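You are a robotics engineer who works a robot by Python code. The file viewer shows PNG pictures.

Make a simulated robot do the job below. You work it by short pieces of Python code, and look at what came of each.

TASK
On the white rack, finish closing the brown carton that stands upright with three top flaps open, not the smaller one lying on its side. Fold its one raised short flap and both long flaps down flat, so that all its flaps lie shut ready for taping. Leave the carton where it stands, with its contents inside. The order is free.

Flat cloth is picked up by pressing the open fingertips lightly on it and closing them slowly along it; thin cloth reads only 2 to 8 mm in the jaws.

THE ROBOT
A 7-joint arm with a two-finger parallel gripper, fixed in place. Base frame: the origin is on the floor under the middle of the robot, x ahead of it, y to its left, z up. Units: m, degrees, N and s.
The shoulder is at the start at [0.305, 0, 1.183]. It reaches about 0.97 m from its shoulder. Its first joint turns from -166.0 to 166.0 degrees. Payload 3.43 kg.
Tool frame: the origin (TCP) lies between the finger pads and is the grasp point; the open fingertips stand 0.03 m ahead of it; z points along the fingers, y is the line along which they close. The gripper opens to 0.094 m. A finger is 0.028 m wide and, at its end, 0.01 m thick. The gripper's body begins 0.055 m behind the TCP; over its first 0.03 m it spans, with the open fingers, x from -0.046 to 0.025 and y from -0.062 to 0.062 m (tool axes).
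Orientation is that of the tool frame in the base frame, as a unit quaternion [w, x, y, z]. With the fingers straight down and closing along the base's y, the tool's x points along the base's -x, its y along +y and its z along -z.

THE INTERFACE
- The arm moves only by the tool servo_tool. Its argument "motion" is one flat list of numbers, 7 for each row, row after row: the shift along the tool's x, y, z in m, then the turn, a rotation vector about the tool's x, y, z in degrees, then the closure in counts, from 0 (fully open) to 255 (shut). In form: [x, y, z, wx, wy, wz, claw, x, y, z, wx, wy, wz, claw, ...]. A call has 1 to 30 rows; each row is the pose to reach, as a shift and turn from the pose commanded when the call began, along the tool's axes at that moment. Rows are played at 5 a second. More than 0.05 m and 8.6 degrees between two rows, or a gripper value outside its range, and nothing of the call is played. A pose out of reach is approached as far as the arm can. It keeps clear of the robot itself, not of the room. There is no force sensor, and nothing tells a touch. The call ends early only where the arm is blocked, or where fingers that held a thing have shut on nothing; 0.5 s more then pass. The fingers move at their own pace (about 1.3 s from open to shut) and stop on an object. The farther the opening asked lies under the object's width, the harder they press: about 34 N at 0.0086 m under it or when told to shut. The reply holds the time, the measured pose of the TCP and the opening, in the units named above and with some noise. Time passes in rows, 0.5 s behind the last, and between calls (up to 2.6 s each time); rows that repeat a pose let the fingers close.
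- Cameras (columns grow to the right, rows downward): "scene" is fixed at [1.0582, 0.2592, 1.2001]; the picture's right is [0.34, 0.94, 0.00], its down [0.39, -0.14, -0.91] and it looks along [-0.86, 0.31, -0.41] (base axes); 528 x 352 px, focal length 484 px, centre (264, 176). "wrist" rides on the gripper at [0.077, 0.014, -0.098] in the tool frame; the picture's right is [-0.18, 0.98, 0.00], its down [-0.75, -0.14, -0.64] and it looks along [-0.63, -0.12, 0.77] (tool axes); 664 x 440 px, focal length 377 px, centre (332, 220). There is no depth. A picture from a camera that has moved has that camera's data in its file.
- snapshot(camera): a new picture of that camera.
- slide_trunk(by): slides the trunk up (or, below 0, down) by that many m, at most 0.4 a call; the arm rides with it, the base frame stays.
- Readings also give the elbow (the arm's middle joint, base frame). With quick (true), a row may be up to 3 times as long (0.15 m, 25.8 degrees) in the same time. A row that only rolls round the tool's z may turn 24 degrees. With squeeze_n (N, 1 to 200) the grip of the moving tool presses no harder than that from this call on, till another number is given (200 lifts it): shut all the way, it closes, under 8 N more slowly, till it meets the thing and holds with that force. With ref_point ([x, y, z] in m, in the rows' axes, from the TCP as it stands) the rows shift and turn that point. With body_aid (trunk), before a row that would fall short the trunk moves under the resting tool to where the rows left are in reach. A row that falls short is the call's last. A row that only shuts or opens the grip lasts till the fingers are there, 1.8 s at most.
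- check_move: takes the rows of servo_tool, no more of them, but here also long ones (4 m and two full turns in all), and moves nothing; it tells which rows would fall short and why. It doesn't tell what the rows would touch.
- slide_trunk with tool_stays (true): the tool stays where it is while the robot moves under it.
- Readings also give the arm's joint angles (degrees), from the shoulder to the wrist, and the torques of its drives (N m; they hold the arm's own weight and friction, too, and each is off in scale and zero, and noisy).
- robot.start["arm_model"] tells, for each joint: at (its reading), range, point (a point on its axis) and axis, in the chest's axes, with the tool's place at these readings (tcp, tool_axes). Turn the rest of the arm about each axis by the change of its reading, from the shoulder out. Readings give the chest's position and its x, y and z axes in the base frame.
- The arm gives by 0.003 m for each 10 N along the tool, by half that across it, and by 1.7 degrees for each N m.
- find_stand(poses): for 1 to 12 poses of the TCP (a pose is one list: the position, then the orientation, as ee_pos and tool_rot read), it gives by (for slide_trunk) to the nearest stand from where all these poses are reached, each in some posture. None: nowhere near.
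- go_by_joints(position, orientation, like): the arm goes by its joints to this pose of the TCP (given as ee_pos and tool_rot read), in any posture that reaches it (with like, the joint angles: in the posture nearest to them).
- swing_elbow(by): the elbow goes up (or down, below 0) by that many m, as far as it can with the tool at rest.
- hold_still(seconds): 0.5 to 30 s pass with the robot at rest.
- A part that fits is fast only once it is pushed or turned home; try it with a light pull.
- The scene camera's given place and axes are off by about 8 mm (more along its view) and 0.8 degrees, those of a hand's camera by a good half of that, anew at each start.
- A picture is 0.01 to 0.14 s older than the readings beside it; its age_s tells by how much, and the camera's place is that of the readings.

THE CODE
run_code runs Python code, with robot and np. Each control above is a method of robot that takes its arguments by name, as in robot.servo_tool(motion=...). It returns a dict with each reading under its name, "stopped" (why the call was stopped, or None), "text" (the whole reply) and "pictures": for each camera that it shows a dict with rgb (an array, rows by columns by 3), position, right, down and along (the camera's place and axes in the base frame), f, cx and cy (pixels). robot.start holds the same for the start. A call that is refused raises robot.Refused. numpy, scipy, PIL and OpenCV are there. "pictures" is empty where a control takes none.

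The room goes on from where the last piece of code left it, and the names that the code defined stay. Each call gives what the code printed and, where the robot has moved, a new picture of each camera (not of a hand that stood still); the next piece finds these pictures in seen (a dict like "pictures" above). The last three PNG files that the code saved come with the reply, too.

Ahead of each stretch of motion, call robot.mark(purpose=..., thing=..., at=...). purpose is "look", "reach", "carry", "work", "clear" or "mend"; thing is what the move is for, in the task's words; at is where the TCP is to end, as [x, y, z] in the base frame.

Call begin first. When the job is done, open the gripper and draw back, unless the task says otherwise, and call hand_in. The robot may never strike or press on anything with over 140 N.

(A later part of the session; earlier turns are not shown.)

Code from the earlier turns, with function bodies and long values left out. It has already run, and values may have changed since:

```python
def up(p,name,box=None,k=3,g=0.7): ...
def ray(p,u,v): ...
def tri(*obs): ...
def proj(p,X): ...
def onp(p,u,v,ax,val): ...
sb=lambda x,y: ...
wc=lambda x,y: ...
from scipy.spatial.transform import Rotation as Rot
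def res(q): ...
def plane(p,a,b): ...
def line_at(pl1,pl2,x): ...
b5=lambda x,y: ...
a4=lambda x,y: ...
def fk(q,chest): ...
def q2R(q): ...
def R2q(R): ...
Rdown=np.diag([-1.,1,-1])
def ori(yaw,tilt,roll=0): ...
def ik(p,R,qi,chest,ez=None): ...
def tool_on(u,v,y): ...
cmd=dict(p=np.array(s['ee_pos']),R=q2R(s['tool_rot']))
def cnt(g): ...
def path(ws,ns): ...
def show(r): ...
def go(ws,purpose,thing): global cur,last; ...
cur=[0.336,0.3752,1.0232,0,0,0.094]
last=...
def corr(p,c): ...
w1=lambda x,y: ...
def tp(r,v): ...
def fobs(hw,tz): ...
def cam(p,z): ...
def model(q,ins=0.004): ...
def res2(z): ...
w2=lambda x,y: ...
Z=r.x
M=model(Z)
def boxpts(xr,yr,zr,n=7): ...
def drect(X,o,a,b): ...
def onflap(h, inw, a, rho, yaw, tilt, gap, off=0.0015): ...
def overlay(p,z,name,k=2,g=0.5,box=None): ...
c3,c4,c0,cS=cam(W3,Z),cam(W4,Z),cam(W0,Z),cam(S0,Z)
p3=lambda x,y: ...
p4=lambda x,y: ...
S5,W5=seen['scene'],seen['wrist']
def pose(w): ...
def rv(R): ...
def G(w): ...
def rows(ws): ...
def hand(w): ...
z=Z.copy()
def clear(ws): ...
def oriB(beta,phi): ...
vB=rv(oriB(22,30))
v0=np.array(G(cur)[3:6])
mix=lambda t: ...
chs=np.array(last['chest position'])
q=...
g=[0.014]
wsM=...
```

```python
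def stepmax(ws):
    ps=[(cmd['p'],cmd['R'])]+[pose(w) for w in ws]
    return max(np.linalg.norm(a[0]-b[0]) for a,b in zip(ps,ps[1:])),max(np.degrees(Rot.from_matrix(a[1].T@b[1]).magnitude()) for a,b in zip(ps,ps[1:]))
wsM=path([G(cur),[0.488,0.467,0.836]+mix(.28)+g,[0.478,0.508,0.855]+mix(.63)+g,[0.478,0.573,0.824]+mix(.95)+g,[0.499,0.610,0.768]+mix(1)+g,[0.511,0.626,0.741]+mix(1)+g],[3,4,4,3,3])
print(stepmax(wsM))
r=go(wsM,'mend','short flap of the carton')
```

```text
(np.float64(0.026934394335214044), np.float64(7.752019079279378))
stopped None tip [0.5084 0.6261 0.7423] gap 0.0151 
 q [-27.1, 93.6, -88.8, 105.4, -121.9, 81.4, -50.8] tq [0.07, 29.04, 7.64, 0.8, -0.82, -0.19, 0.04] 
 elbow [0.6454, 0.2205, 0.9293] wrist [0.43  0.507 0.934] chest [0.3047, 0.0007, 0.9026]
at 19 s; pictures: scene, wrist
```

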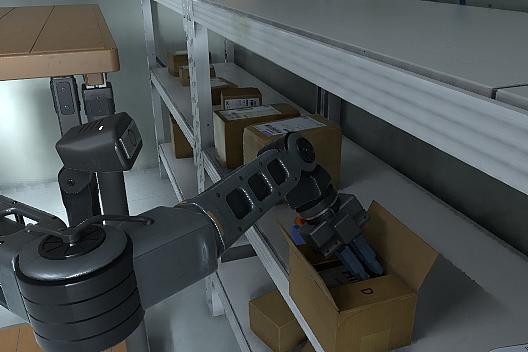

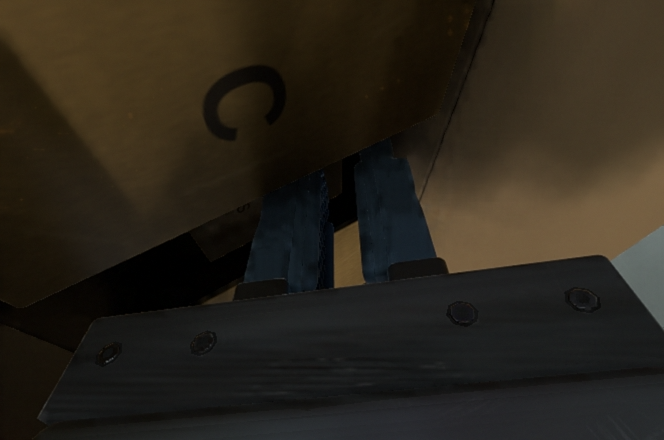

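```python
S6,W6=seen['scene'],seen['wrist'];r6=last
def avg(camname,n=6):
    ps=[robot.snapshot(camera=camname)['pictures'][camname] for _ in range(n)]
    p=dict(ps[-1]);p['rgb']=np.mean([x['rgb'] for x in ps],0)
    for k in('position','right','down','along'):p[k]=np.mean([x[k] for x in ps],0)
    return p
z=Z.copy();z[10]=-8
overlay(S6,z,'a.png',k=8,box=(290,195,450,335),g=.55)
overlay(W6,z,'b.png',k=4,box=(170,90,480,330),g=.45)
```

```text
at 19 s; pictures: a.png, b.png
```

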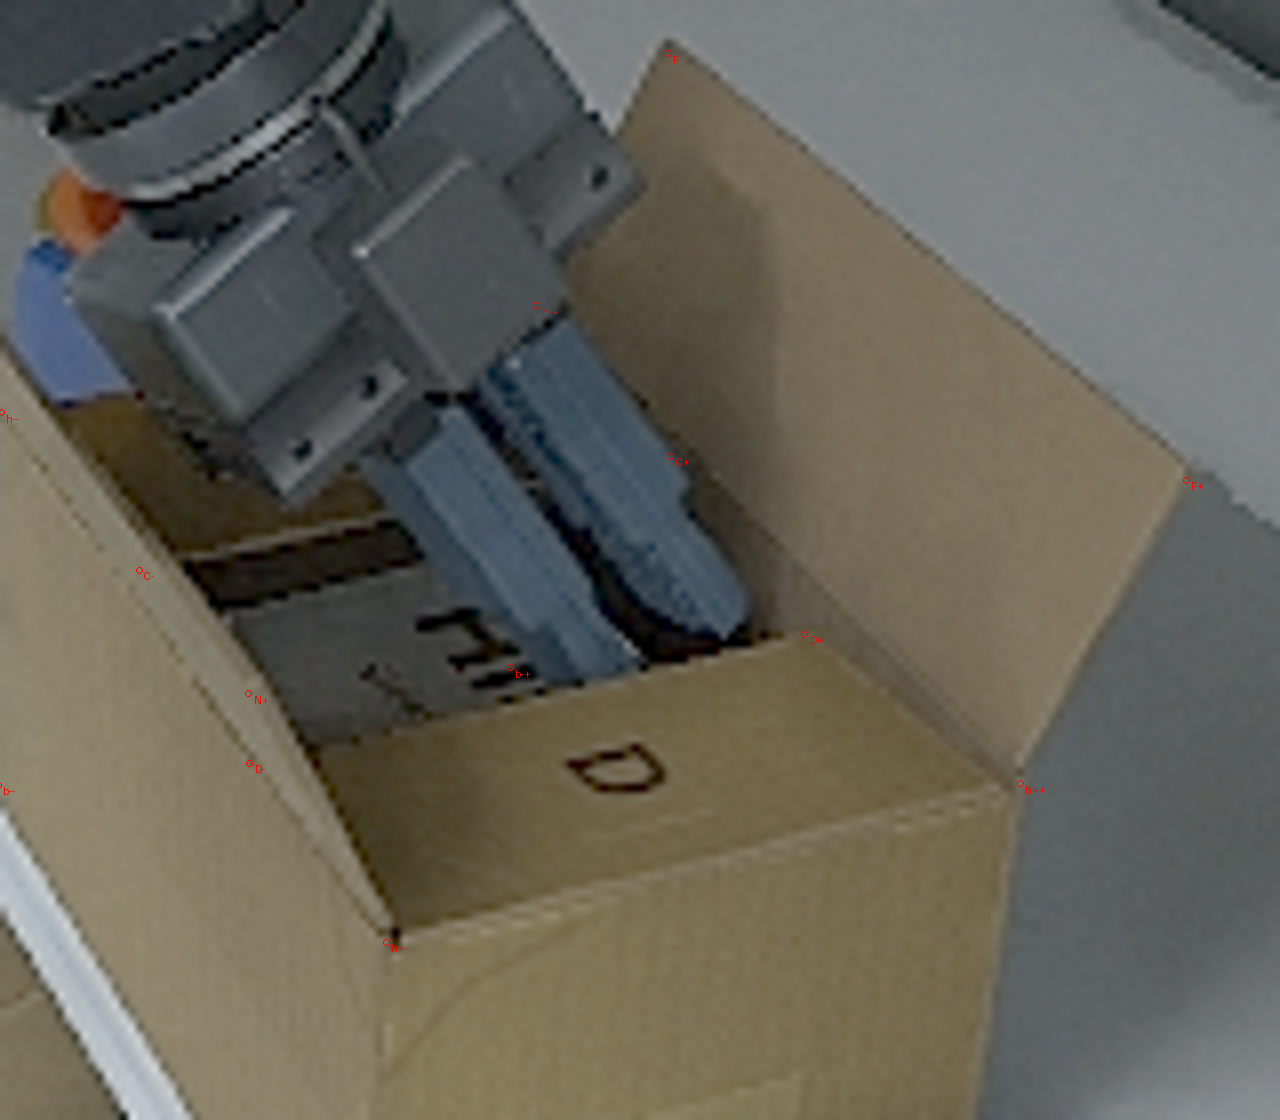

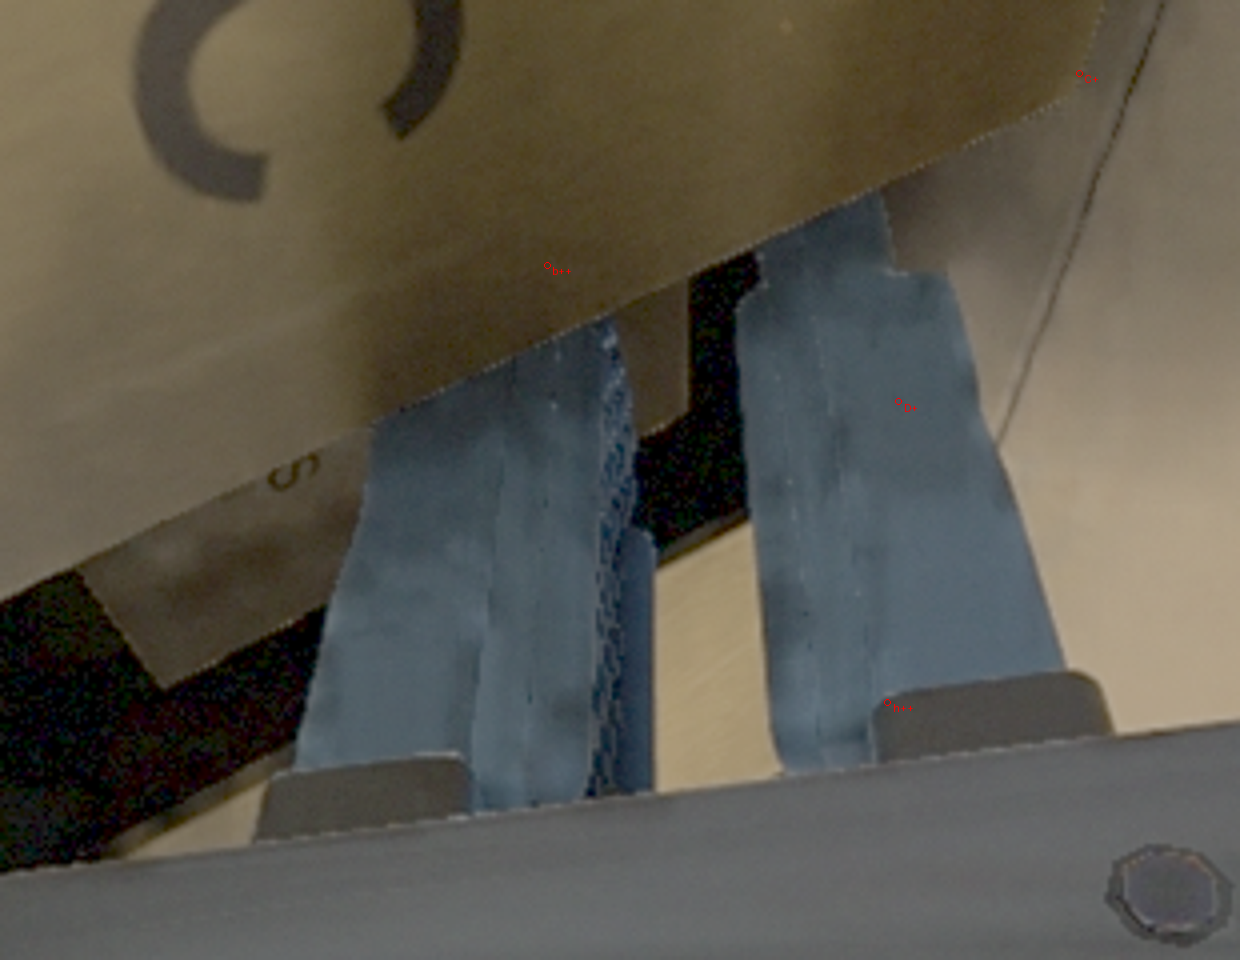

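```python
s8=lambda x,y:(290+x/8,195+y/8);w4=lambda x,y:(170+x/4,90+y/4)
c6=cam(W6,Z)
X=tp(r6,[-.0133,.0075,.03]);print(X,(proj(cS,X)-[290,195])*8)
pl1=plane(cS,s8(320,750),s8(803,634));pl2=plane(c6,w4(120,857),w4(748,524))
for y in(0.58,0.61,0.63):
    E=np.linalg.solve(np.array([pl1[0],pl2[0],[0,1,0]]),[pl1[1],pl2[1],y])
    print(E.round(4),(q2R(r6['tool_rot']).T@(E-[0,0,.002]-r6['ee_pos'])).round(4))
print('C+',tri((c6,*w4(1075,95)),p4(941,235),(cS,*s8(668,455))))
print('C-',tri((c6,20,308),p3(339,129)))
```

```text
[0.51934652 0.63263568 0.75067756] [723.41493349 639.43885805]
[0.5306 0.58   0.7571] [-0.0253 -0.0381  0.0037]
[0.5308 0.61   0.7572] [-0.0255 -0.0122  0.0187]
[0.5309 0.63   0.7572] [-0.0257  0.0052  0.0287]
C+ (array([0.4755, 0.6443, 0.7652]), [0.0006, 0.0018, 0.0015])
C- (array([0.4755, 0.5282, 0.7648]), [0.0001, 0.0001])
at 19 s; pictures: none, as the robot has not moved
```

```python
b=np.array(cur)
def off(b,d):
    w=np.array(b,float).copy();w[:3]+=d;return w
ws=[off(b,d) for d in[(0.006,0,0),(0.0105,0,0.0005),(0.0123,0,0.003),(0.0127,0,0.007)]]
r=go(ws,'mend','short flap of the carton')
S7=robot.snapshot(camera='scene')['pictures']['scene']
z=Z.copy();z[10]=0
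overlay(S7,z,'a.png',k=8,box=(290,195,450,335),g=.55)
```

```text
stopped None tip [0.5213 0.6242 0.7495] gap 0.0151 
 q [-26.0, 94.1, -88.3, 104.8, -121.0, 80.7, -52.5] tq [1.06, 28.69, 7.39, 0.34, -0.91, -0.07, -0.01] 
 elbow [0.6482, 0.2092, 0.9344] wrist [0.443 0.506 0.941] chest [0.3047, 0.0007, 0.9026]
at 21 s; pictures: scene, wrist, a.png
```

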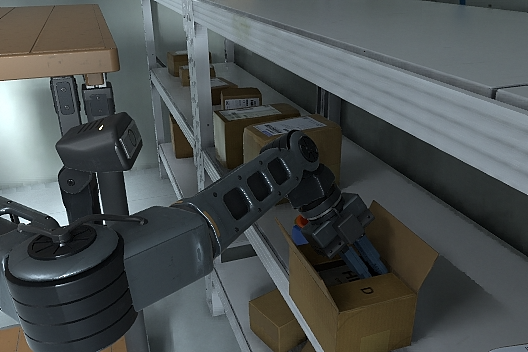

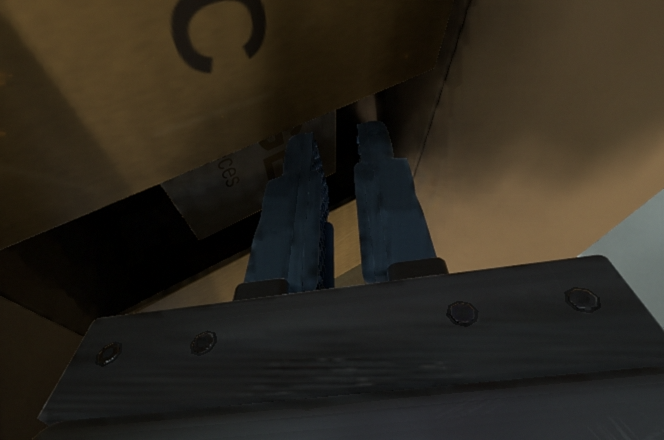

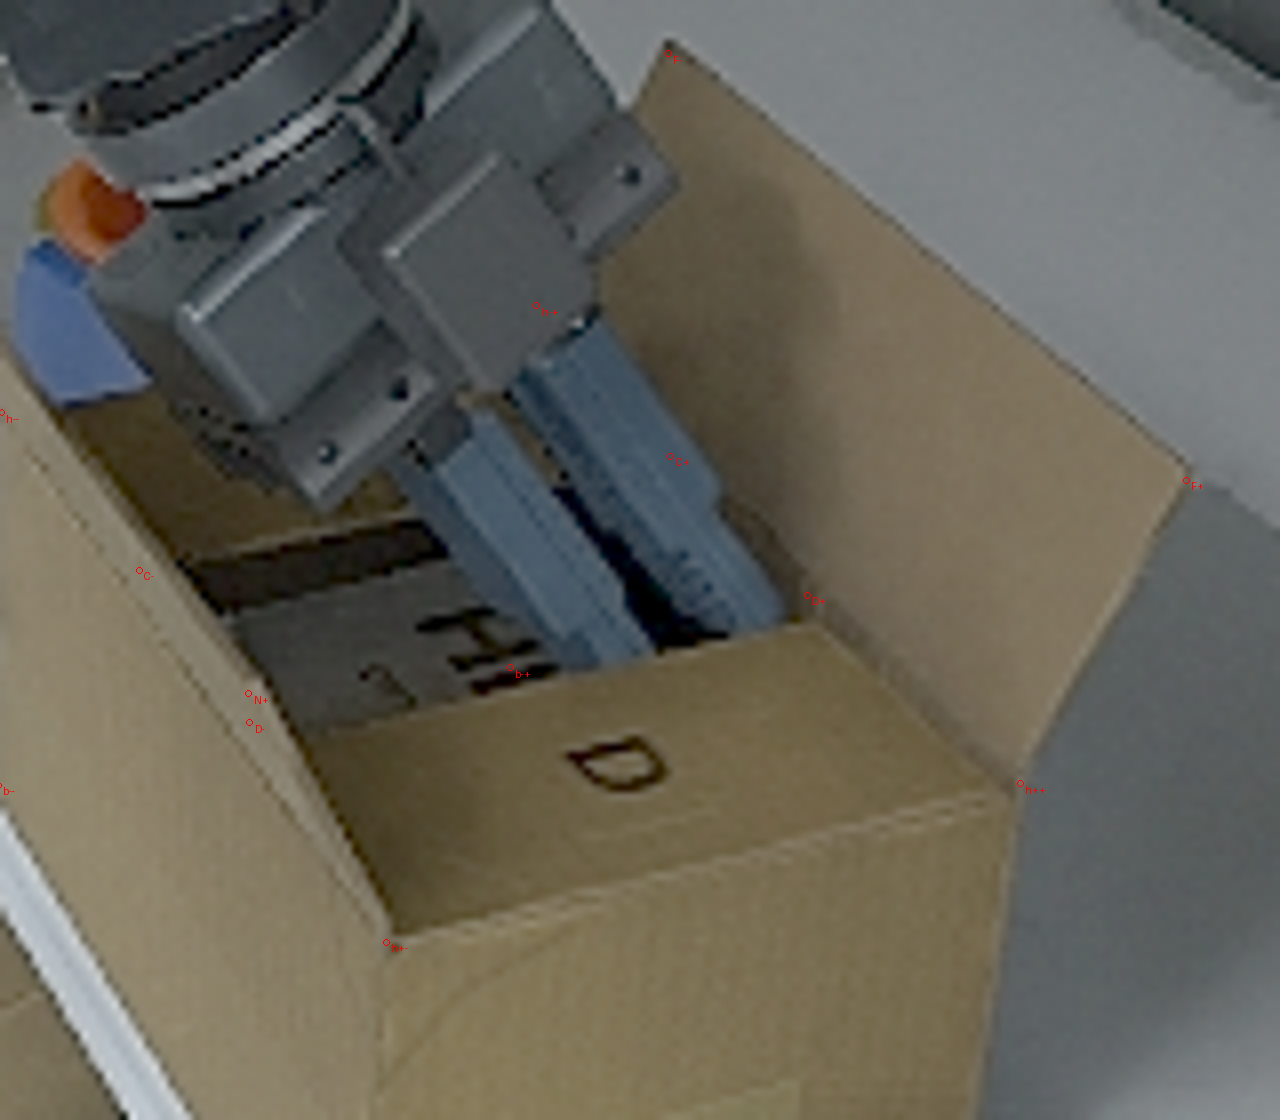

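```python
def onflapG(h,inw,a,rho,v,gap,o=0.0015):
    a=np.radians(a);inw=np.array(inw,float);ez=np.array([0,0,1.])
    u=inw*np.cos(a)+ez*np.sin(a);n=-inw*np.sin(a)+ez*np.cos(a)
    R=pose([0,0,0]+list(v)+[gap])[1];C=np.array([[x,y,0] for x in(-.0133,.0133) for y in(-gap/2-.007,gap/2+.007)])@R.T
    return list(np.array(h)+rho*u+n*(o-(C@n).min()))+list(v)+[gap]
b=np.array(cur)
ws1=[off(b,(0,0,0.003)),off(b,(-0.004,-0.001,0.006)),off(b,(-0.016,-0.010,0.020))]
ws2=path([ws1[-1],[0.487,0.573,0.824]+mix(.92)+g,[0.487,0.505,0.852]+mix(.68)+g,[0.491,0.466,0.834]+mix(.52)+g,[0.495,0.477,0.797]+mix(.35)+g],[3,3,2,3])
clear(ws1+list(ws2));print(stepmax(ws1+list(ws2)))
```

```text
[  0.524   0.626   0.751  29.627 -21.493   5.759   0.014] N 0.016 F 0.009 C 0.024 D 0.001 beam 0.044 low 0.739 reach 0.529
[  0.52    0.625   0.754  29.627 -21.493   5.759   0.014] N 0.017 F 0.010 C 0.023 D 0.001 beam 0.042 low 0.742 reach 0.527
[  0.508   0.616   0.768  29.627 -21.493   5.759   0.014] N 0.017 F 0.021 C 0.018 D 0.012 beam 0.032 low 0.756 reach 0.517
[  0.498   0.604   0.79   29.407 -20.619   5.427   0.014] N 0.020 F 0.041 C 0.019 D 0.036 beam 0.019 low 0.778 reach 0.507
[  0.49    0.59    0.809  28.858 -18.436   4.597   0.014] N 0.025 F 0.062 C 0.034 D 0.056 beam 0.015 low 0.797 reach 0.500
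[  0.487   0.573   0.824  28.145 -15.597   3.518   0.014] N 0.042 F 0.084 C 0.050 D 0.071 beam 0.022 low 0.813 reach 0.493
[  0.487   0.552   0.837  26.992 -11.012   1.775   0.014] N 0.033 F 0.108 C 0.064 D 0.082 beam 0.036 low 0.827 reach 0.487
[ 0.487  0.528  0.848 25.344 -4.461 -0.715  0.014] N 0.023 F 0.134 C 0.077 D 0.092 beam 0.054 low 0.840 reach 0.483
[ 0.487  0.505  0.852 23.697  2.089 -3.205  0.014] N 0.021 F 0.157 C 0.089 D 0.100 beam 0.072 low 0.845 reach 0.480
[ 0.489  0.48   0.846 22.155  8.222 -5.537  0.014] N 0.023 F 0.177 C 0.094 D 0.101 beam 0.091 low 0.838 reach 0.471
[ 0.491  0.466  0.834 20.732 13.88  -7.687  0.014] N 0.020 F 0.185 C 0.090 D 0.094 beam 0.102 low 0.825 reach 0.469
[ 0.493  0.466  0.823 19.538 18.627 -9.492  0.014] N 0.015 F 0.180 C 0.080 D 0.083 beam 0.099 low 0.814 reach 0.478
[  0.494   0.469   0.811  18.473  22.861 -11.101   0.014] N 0.011 F 0.173 C 0.069 D 0.070 beam 0.095 low 0.801 reach 0.486
[  0.495   0.477   0.797  17.582  26.408 -12.45    0.014] N 0.006 F 0.162 C 0.055 D 0.054 beam 0.090 low 0.787 reach 0.498
(np.float64(0.02696197700066671), np.float64(7.146853540630306))
at 21 s; pictures: none, as the robot has not moved
```

```python
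ws2=path([ws1[-1],[0.487,0.567,0.822]+mix(.92)+g,[0.487,0.505,0.850]+mix(.68)+g,[0.491,0.466,0.834]+mix(.52)+g,[0.495,0.477,0.797]+mix(.35)+g],[3,3,2,3])
r=go(ws1+list(ws2),'mend','short flap of the carton')
S7=robot.snapshot(camera='scene')['pictures']['scene']
overlay(S7,z,'a.png',k=7,box=(260,195,450,345),g=.55)
```

```text
stopped None tip [0.4925 0.4742 0.799 ] gap 0.0151 
 q [-7.4, 80.7, -67.3, 111.0, -78.4, 85.1, -48.8] tq [0.02, 27.57, 6.65, 1.97, 0.29, -0.48, -0.04] 
 elbow [0.6997, 0.0876, 0.8535] wrist [0.587 0.395 1.001] chest [0.3062, 0.0004, 0.9025]
at 24 s; pictures: scene, wrist, a.png
```

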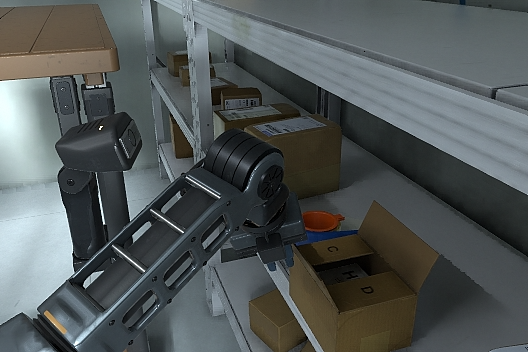

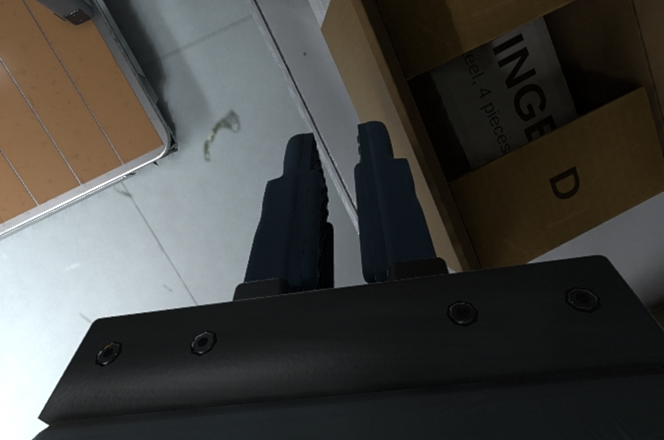

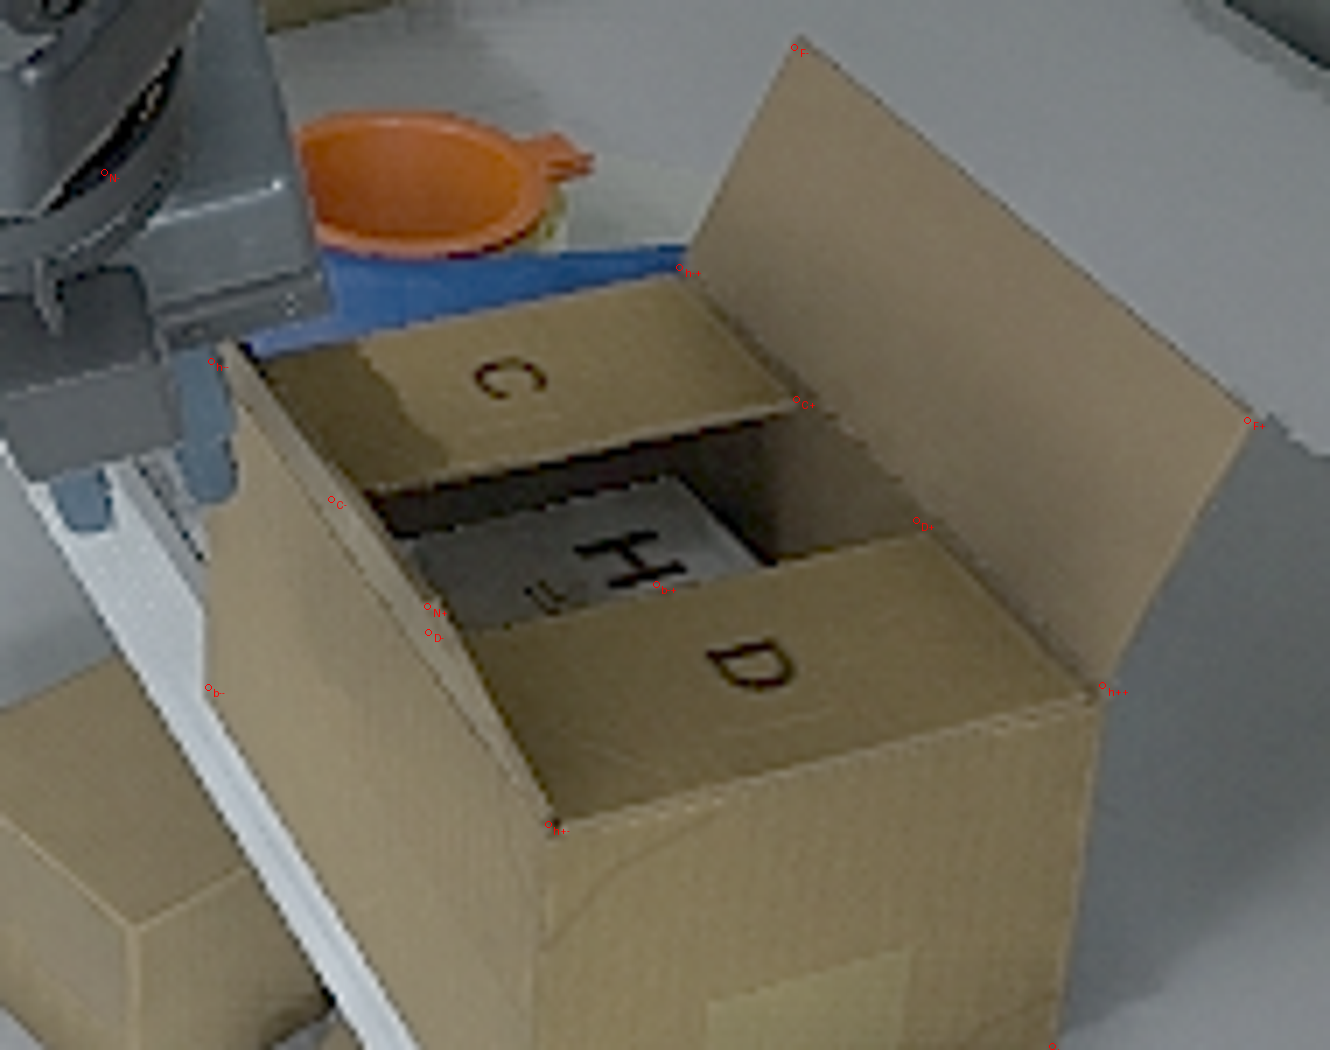

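```python
hN=np.array([0.495,0.526,0.767])
aa=[114,99,83,67,51,36,23,12,6,3]
vE=rv(ori(14,48));vS=np.array(cur[3:6]);ts=np.minimum(1,np.arange(1,11)/8)
rh=[.043,.042,.041,.040,.040,.040,.040,.041,.042,.042]
wsN=[onflapG(hN,(0,1,0),a,r_,vS+(vE-vS)*t,0.014) for a,t,r_ in zip(aa,ts,rh)]
clear(wsN)
r=go(wsN,'work','near long flap of the carton')
```

```text
[  0.495   0.491   0.799  16.117  29.076 -12.54    0.014] N 0.002 F 0.149 C 0.049 D 0.047 beam 0.072 low 0.788 reach 0.518
[  0.495   0.502   0.806  14.652  31.745 -12.63    0.014] N 0.003 F 0.140 C 0.051 D 0.050 beam 0.057 low 0.796 reach 0.536
[  0.495   0.516   0.81   13.187  34.413 -12.72    0.014] N 0.002 F 0.127 C 0.050 D 0.052 beam 0.040 low 0.799 reach 0.557
[  0.495   0.528   0.81   11.723  37.081 -12.81    0.014] N 0.003 F 0.115 C 0.047 D 0.052 beam 0.027 low 0.799 reach 0.575
[  0.495   0.539   0.808  10.258  39.75  -12.9     0.014] N 0.011 F 0.104 C 0.043 D 0.049 beam 0.019 low 0.798 reach 0.592
[  0.495   0.55    0.803   8.793  42.418 -12.99    0.014] N 0.007 F 0.092 C 0.039 D 0.044 beam 0.018 low 0.793 reach 0.608
[  0.495   0.557   0.796   7.328  45.087 -13.08    0.014] N 0.002 F 0.082 C 0.034 D 0.037 beam 0.024 low 0.786 reach 0.621
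[  0.495   0.563   0.789   5.864  47.755 -13.17    0.014] N 0.002 F 0.074 C 0.029 D 0.031 beam 0.035 low 0.779 reach 0.633
[  0.495   0.566   0.784   5.864  47.755 -13.17    0.014] N 0.002 F 0.069 C 0.026 D 0.028 beam 0.039 low 0.774 reach 0.636
[  0.495   0.567   0.781   5.864  47.755 -13.17    0.014] N 0.002 F 0.068 C 0.024 D 0.026 beam 0.042 low 0.771 reach 0.636
stopped None tip [0.4927 0.5681 0.7819] gap 0.0151 
 q [-22.4, 76.8, -65.7, 79.3, -64.1, 90.2, -62.2] tq [0.29, 32.51, 6.33, 4.1, 0.79, -0.39, 0.03] 
 elbow [0.6585, 0.1842, 0.8284] wrist [0.662 0.524 0.942] chest [0.3062, 0.0007, 0.9024]
at 26 s; pictures: scene, wrist
```

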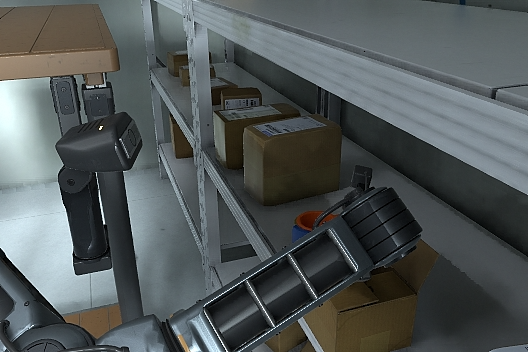

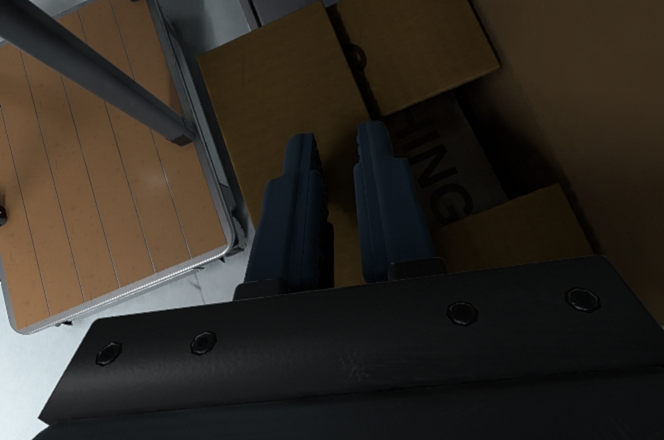

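```python
S8,W8=seen['scene'],seen['wrist'];r8=last
z=Z.copy();z[10]=0;z[8]=2
overlay(S8,z,'a.png',k=7,box=(280,200,450,352),g=.55)
overlay(W8,z,'b.png',g=.45)
```

```text
at 26 s; pictures: a.png, b.png
```

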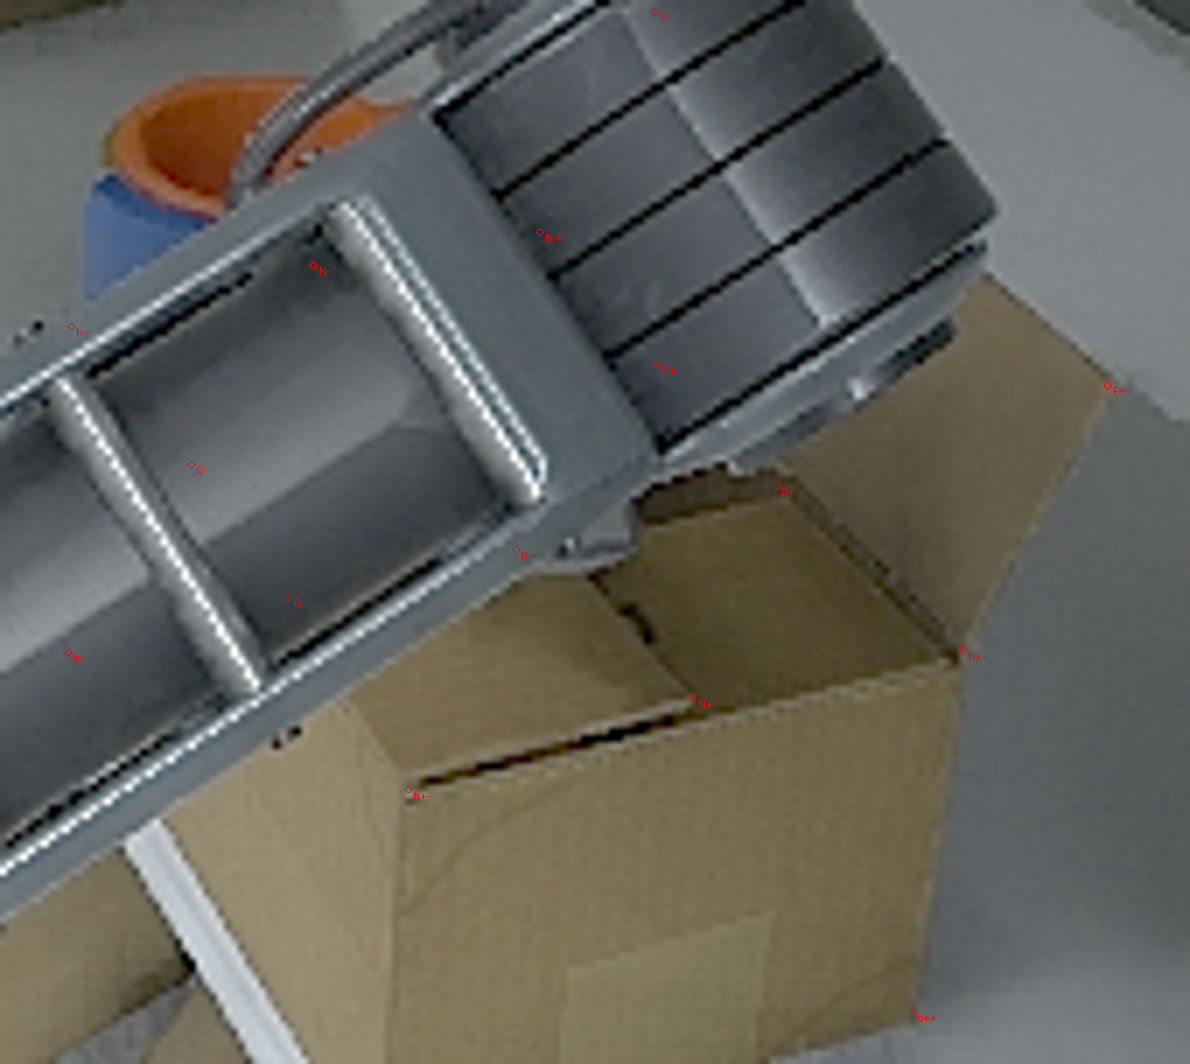

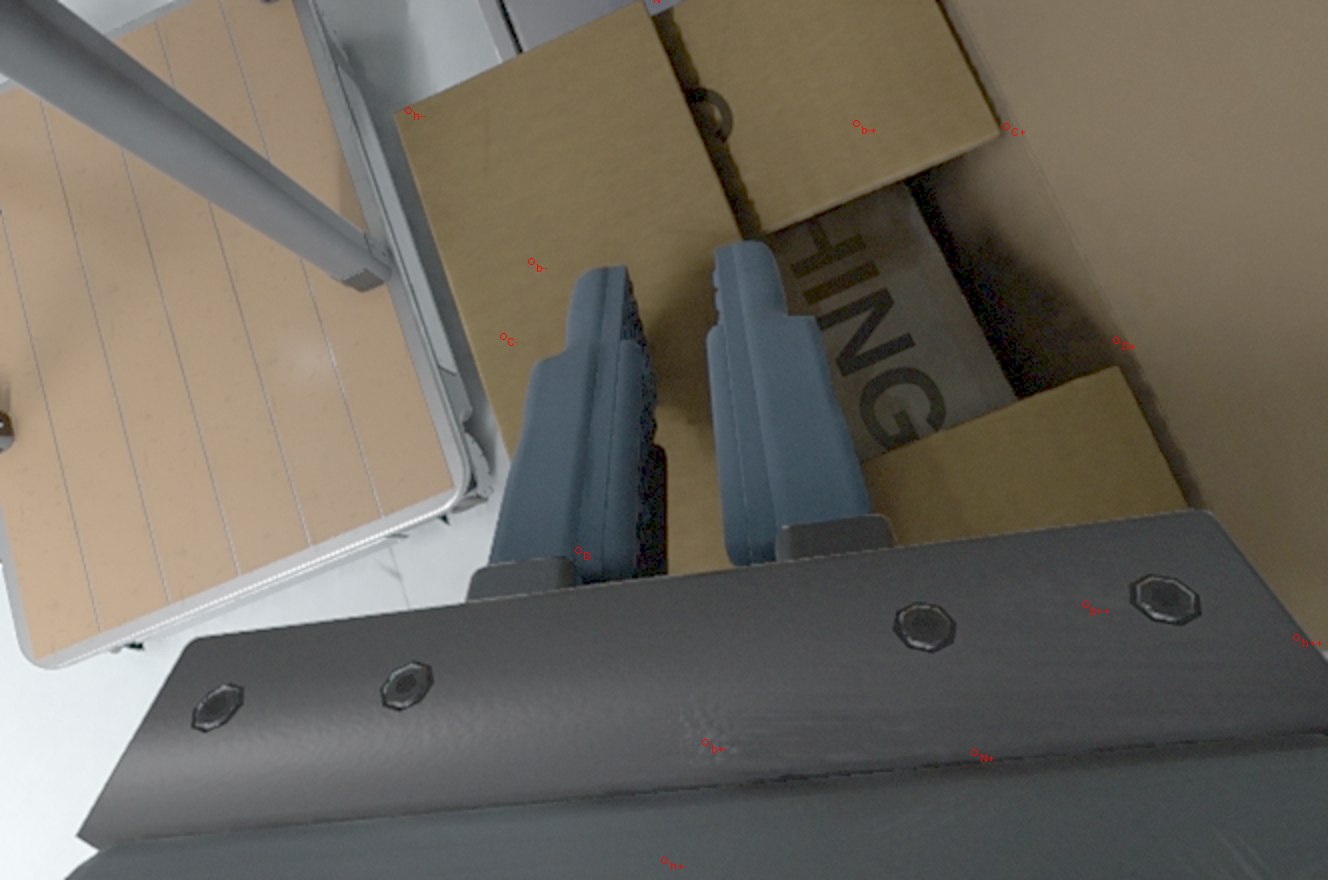

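```python
def byP(P,yaw,tilt,gap):
    R=ori(yaw,tilt);return list(np.array(P)-R@[-.0133,gap/2,0])+list(rv(R))+[gap]
M['N-']=np.array([0.413,0.587,0.768])
gF=0.042
wsB=path([cur,byP((0.495,0.615,0.812),13,55,0.03),byP((0.487,0.662,0.837),11,60,gF),byP((0.483,0.693,0.833),9,59,gF),byP((0.483,0.694,0.804),8,53,gF)],[3,3,2,3])
clear(wsB);print(stepmax(wsB),robot.check_move(motion=rows(wsB))['text'])
```

```text
[  0.491   0.578   0.797   6.08   50.317 -12.858   0.02 ] N 0.019 F 0.060 C 0.030 D 0.040 beam 0.033 low 0.787 reach 0.646
[  0.487   0.59    0.811   6.201  52.663 -12.455   0.025] N 0.033 F 0.052 C 0.040 D 0.053 beam 0.026 low 0.800 reach 0.658
[  0.484   0.602   0.823   6.239  54.756 -11.984   0.03 ] N 0.044 F 0.043 C 0.050 D 0.065 beam 0.021 low 0.812 reach 0.669
[  0.481   0.615   0.834   6.172  56.936 -11.414   0.035] N 0.055 F 0.034 C 0.060 D 0.076 beam 0.017 low 0.823 reach 0.683
[  0.479   0.629   0.844   5.998  58.934 -10.729   0.04 ] N 0.066 F 0.023 C 0.069 D 0.086 beam 0.014 low 0.833 reach 0.697
[ 0.476  0.643  0.849  5.759 59.809 -9.975  0.042] N 0.074 F 0.014 C 0.073 D 0.089 beam 0.013 low 0.837 reach 0.710
[ 0.474  0.661  0.847  5.234 59.523 -8.992  0.042] N 0.081 F 0.012 C 0.072 D 0.089 beam 0.013 low 0.836 reach 0.729
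[ 0.473  0.673  0.844  4.633 58.874 -8.19   0.042] N 0.084 F 0.018 C 0.069 D 0.088 beam 0.014 low 0.833 reach 0.741
[ 0.473  0.674  0.838  4.245 57.65  -7.807  0.042] N 0.081 F 0.017 C 0.064 D 0.085 beam 0.015 low 0.827 reach 0.742
[ 0.472  0.674  0.828  3.922 55.585 -7.528  0.042] N 0.075 F 0.013 C 0.054 D 0.078 beam 0.018 low 0.817 reach 0.741
[ 0.472  0.674  0.815  3.7   52.911 -7.421  0.042] N 0.066 F 0.004 C 0.040 D 0.069 beam 0.023 low 0.804 reach 0.739
(np.float64(0.01939436004765063), np.float64(2.683741529651511)) would fall short: row 8, 9, 10, 11 (row 8: the arm would meet the robot's body; short by 0.013 m and 1.0 degrees; no clear posture reaches the last pose from here; it does with the tool turned by [8.0, 10.0, -8.0] degrees about the base axes; with body_aid the robot looks for a place from which the rows are in reach)
at 26 s; pictures: scene, wrist
```

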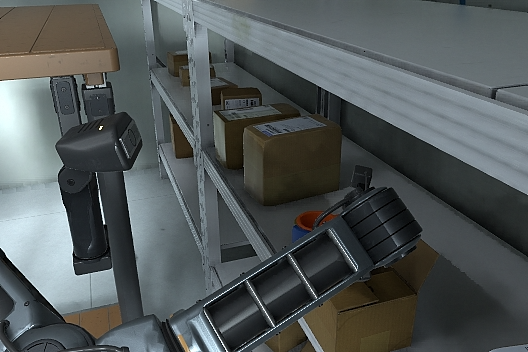

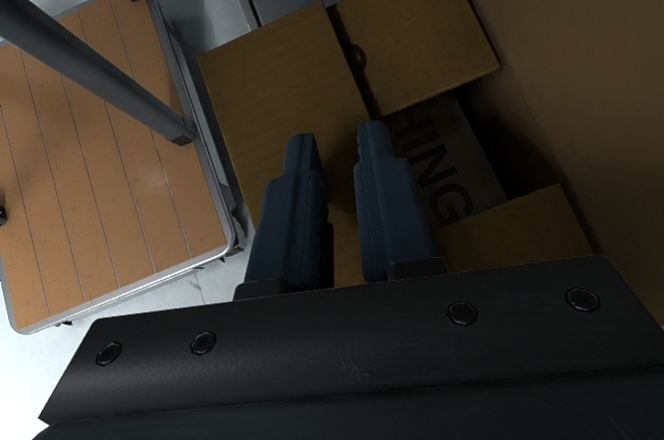

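```python
for gF,yw in((0.08,10),(0.08,13),(0.09,15)):
    wsB=path([cur,byP((0.497,0.622,0.812),14,55,0.055),byP((0.492,0.664,0.837),yw+2,60,gF),byP((0.488,0.696,0.833),yw+1,59,gF),byP((0.488,0.697,0.805),yw,53,gF)],[3,3,2,3])
    print(gF,yw,robot.check_move(motion=rows(wsB))['text']);clear(wsB[-7:])
```

```text
0.08 10 every row is in reach
[  0.479   0.615   0.844   6.485  58.896 -11.604   0.076] N 0.065 F 0.019 C 0.069 D 0.085 beam 0.014 low 0.833 reach 0.683
[  0.477   0.626   0.849   6.282  59.772 -10.881   0.08 ] N 0.069 F 0.013 C 0.073 D 0.089 beam 0.013 low 0.837 reach 0.694
[  0.475   0.645   0.847   6.003  59.478 -10.395   0.08 ] N 0.068 F 0.012 C 0.072 D 0.089 beam 0.013 low 0.836 reach 0.710
[  0.474   0.658   0.844   5.663  58.812 -10.009   0.08 ] N 0.069 F 0.021 C 0.069 D 0.088 beam 0.014 low 0.833 reach 0.721
[ 0.473  0.659  0.839  5.331 57.58  -9.706  0.08 ] N 0.064 F 0.019 C 0.064 D 0.084 beam 0.015 low 0.827 reach 0.722
[ 0.473  0.659  0.829  4.985 55.522 -9.453  0.08 ] N 0.055 F 0.014 C 0.054 D 0.078 beam 0.018 low 0.818 reach 0.721
[ 0.473  0.659  0.816  4.625 52.861 -9.276  0.08 ] N 0.044 F 0.006 C 0.041 D 0.069 beam 0.022 low 0.805 reach 0.720
0.08 13 every row is in reach
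[  0.477   0.616   0.844   7.631  58.794 -13.42    0.076] N 0.065 F 0.019 C 0.069 D 0.085 beam 0.014 low 0.833 reach 0.675
[  0.475   0.627   0.849   7.852  59.644 -13.601   0.08 ] N 0.069 F 0.013 C 0.073 D 0.089 beam 0.013 low 0.837 reach 0.683
[  0.473   0.646   0.847   7.618  59.353 -13.245   0.08 ] N 0.069 F 0.012 C 0.072 D 0.089 beam 0.013 low 0.836 reach 0.699
[  0.472   0.659   0.844   7.207  58.695 -12.738   0.08 ] N 0.069 F 0.021 C 0.070 D 0.088 beam 0.014 low 0.833 reach 0.711
[  0.471   0.659   0.839   6.838  57.471 -12.45    0.08 ] N 0.064 F 0.019 C 0.064 D 0.084 beam 0.015 low 0.827 reach 0.712
[  0.471   0.66    0.829   6.44   55.419 -12.213   0.08 ] N 0.055 F 0.014 C 0.054 D 0.078 beam 0.018 low 0.818 reach 0.712
[  0.471   0.66    0.816   6.012  52.766 -12.058   0.08 ] N 0.044 F 0.006 C 0.042 D 0.070 beam 0.022 low 0.805 reach 0.710
0.09 15 every row is in reach
[  0.475   0.613   0.844   8.424  58.714 -14.763   0.084] N 0.066 F 0.019 C 0.069 D 0.085 beam 0.014 low 0.833 reach 0.667
[  0.472   0.623   0.849   8.899  59.543 -15.413   0.09 ] N 0.069 F 0.013 C 0.074 D 0.089 beam 0.013 low 0.837 reach 0.672
[  0.47    0.641   0.847   8.66   59.255 -15.058   0.09 ] N 0.068 F 0.012 C 0.072 D 0.089 beam 0.013 low 0.836 reach 0.687
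[  0.469   0.655   0.844   8.236  58.602 -14.557   0.09 ] N 0.067 F 0.021 C 0.070 D 0.088 beam 0.014 low 0.833 reach 0.699
[  0.469   0.655   0.839   7.844  57.383 -14.279   0.09 ] N 0.061 F 0.019 C 0.064 D 0.084 beam 0.015 low 0.827 reach 0.700
[  0.469   0.656   0.829   7.41   55.336 -14.053   0.09 ] N 0.052 F 0.014 C 0.054 D 0.078 beam 0.018 low 0.818 reach 0.700
[  0.469   0.656   0.816   6.937  52.688 -13.912   0.09 ] N 0.040 F 0.006 C 0.042 D 0.070 beam 0.022 low 0.805 reach 0.699
at 26 s; pictures: scene, wrist
```

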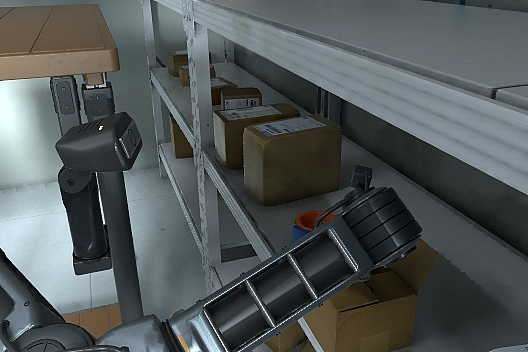

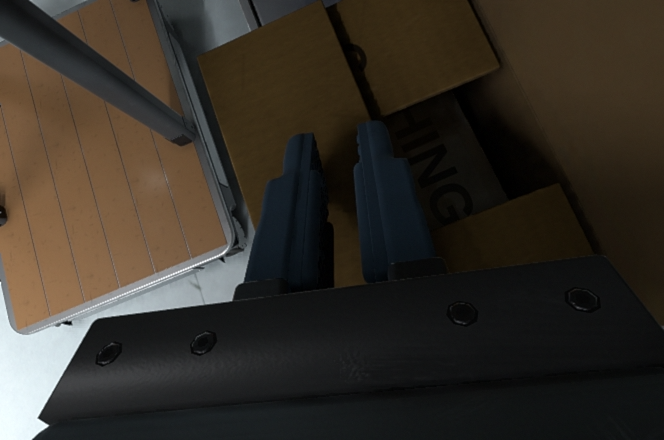

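```python
gF=0.08
wsB=path([cur,byP((0.497,0.622,0.812),14,57,0.06),byP((0.490,0.664,0.837),14,63,gF),byP((0.486,0.696,0.833),13,62,gF),byP((0.487,0.697,0.805),10,54,gF)],[3,3,2,3])
t=robot.check_move(motion=rows(wsB))['text'];print(t);clear(wsB)
if t.startswith('every'):
    r=go(wsB,'reach','far long flap of the carton')
```

```text
every row is in reach
[  0.49    0.576   0.797   6.273  51.093 -13.045   0.033] N 0.019 F 0.056 C 0.029 D 0.039 beam 0.036 low 0.787 reach 0.644
[  0.486   0.585   0.811   6.642  54.099 -12.929   0.048] N 0.034 F 0.046 C 0.038 D 0.053 beam 0.031 low 0.800 reach 0.652
[  0.483   0.595   0.823   6.963  56.706 -12.824   0.06 ] N 0.046 F 0.037 C 0.049 D 0.064 beam 0.028 low 0.812 reach 0.660
[  0.48    0.604   0.835   7.283  59.314 -12.744   0.069] N 0.056 F 0.028 C 0.060 D 0.075 beam 0.026 low 0.823 reach 0.669
[  0.477   0.615   0.845   7.57   61.657 -12.673   0.077] N 0.065 F 0.019 C 0.069 D 0.081 beam 0.024 low 0.833 reach 0.677
[  0.474   0.627   0.849   7.695  62.673 -12.558   0.08 ] N 0.069 F 0.013 C 0.073 D 0.084 beam 0.023 low 0.837 reach 0.687
[  0.472   0.646   0.848   7.477  62.39  -12.23    0.08 ] N 0.069 F 0.012 C 0.072 D 0.084 beam 0.024 low 0.836 reach 0.703
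[  0.471   0.658   0.845   7.032  61.723 -11.704   0.08 ] N 0.069 F 0.019 C 0.070 D 0.083 beam 0.024 low 0.833 reach 0.715
[  0.471   0.659   0.839   6.461  60.211 -11.057   0.08 ] N 0.064 F 0.016 C 0.064 D 0.080 beam 0.024 low 0.827 reach 0.717
[  0.471   0.659   0.829   5.675  57.464 -10.231   0.08 ] N 0.055 F 0.011 C 0.054 D 0.075 beam 0.024 low 0.818 reach 0.718
[ 0.472  0.659  0.816  4.712 53.859 -9.248  0.08 ] N 0.044 F 0.004 C 0.041 D 0.068 beam 0.025 low 0.805 reach 0.720
stopped None tip [0.471  0.6591 0.8178] gap 0.0793 
 q [-39.4, 83.0, -62.6, 50.9, -59.2, 95.4, -73.9] tq [0.1, 36.55, 5.0, 4.57, 1.03, -0.26, 0.03] 
 elbow [0.5939, 0.2831, 0.8721] wrist [0.658 0.625 0.958] chest [0.3061, 0.0009, 0.9025]
at 29 s; pictures: scene, wrist
```

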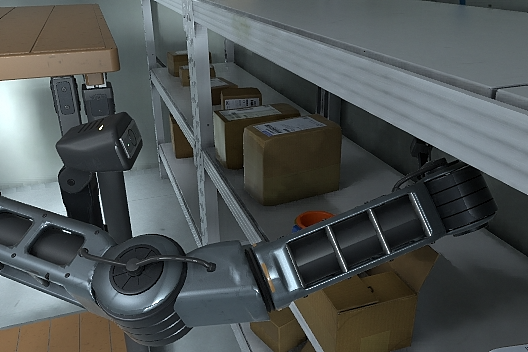

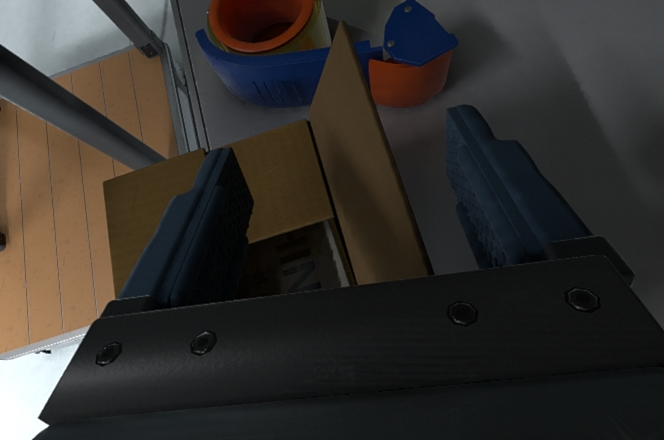

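```python
L=[(0.686,0.805,9,53,.075),(0.672,0.809,8,52,.067),(0.656,0.812,7,52,.058),(0.641,0.811,6,51,.049),(0.629,0.808,5,50,.04),(0.618,0.801,5,49,.04),(0.611,0.791,4,48,.04),(0.607,0.782,4,47,.04),(0.605,0.775,4,46,.04),(0.605,0.7705,4,46,.04)]
wsF=[byP((0.487+0.001*i,y,z_),yw,tl,gp) for i,(y,z_,yw,tl,gp) in enumerate(L)]
t=robot.check_move(motion=rows(wsF))['text'];print(t);clear(wsF)
if t.startswith('every'):
    r=go(wsF,'work','far long flap of the carton')
    S9=robot.snapshot(camera='scene')['pictures']['scene']
    up(S9,'a.png',k=10,box=(310,255,440,352),g=.55)
```

```text
every row is in reach
[ 0.473  0.65   0.816  4.162 52.888 -8.348  0.075] N 0.041 F 0.005 C 0.041 D 0.069 beam 0.022 low 0.805 reach 0.715
[ 0.475  0.64   0.819  3.63  51.913 -7.443  0.067] N 0.042 F 0.001 C 0.045 D 0.072 beam 0.015 low 0.809 reach 0.710
[ 0.477  0.628  0.822  3.176 51.933 -6.513  0.058] N 0.044 F 0.006 C 0.049 D 0.070 beam 0.012 low 0.812 reach 0.704
[ 0.479  0.618  0.821  2.67  50.952 -5.598  0.049] N 0.043 F 0.019 C 0.048 D 0.068 beam 0.010 low 0.811 reach 0.698
[ 0.481  0.61   0.818  2.182 49.967 -4.679  0.04 ] N 0.040 F 0.028 C 0.046 D 0.065 beam 0.010 low 0.808 reach 0.694
[ 0.482  0.599  0.811  2.138 48.968 -4.691  0.04 ] N 0.034 F 0.035 C 0.040 D 0.058 beam 0.014 low 0.801 reach 0.684
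[ 0.483  0.592  0.801  1.675 47.98  -3.763  0.04 ] N 0.024 F 0.037 C 0.031 D 0.050 beam 0.021 low 0.791 reach 0.679
[ 0.484  0.588  0.792  1.641 46.98  -3.773  0.04 ] N 0.016 F 0.038 C 0.024 D 0.043 beam 0.027 low 0.782 reach 0.674
[ 0.484  0.586  0.785  1.606 45.981 -3.783  0.04 ] N 0.009 F 0.037 C 0.020 D 0.037 beam 0.031 low 0.775 reach 0.671
[ 0.485  0.586  0.78   1.606 45.981 -3.783  0.04 ] N 0.004 F 0.035 C 0.018 D 0.033 beam 0.036 low 0.770 reach 0.672
stopped None tip [0.4841 0.5845 0.7808] gap 0.0397 
 q [-29.5, 79.9, -66.2, 68.9, -62.5, 97.4, -72.1] tq [0.51, 34.8, 5.96, 3.24, 0.91, -0.13, -0.08] 
 elbow [0.6371, 0.2288, 0.8476] wrist [0.652 0.573 0.947] chest [0.3062, 0.0007, 0.9025]
at 31 s; pictures: scene, wrist, a.png
```

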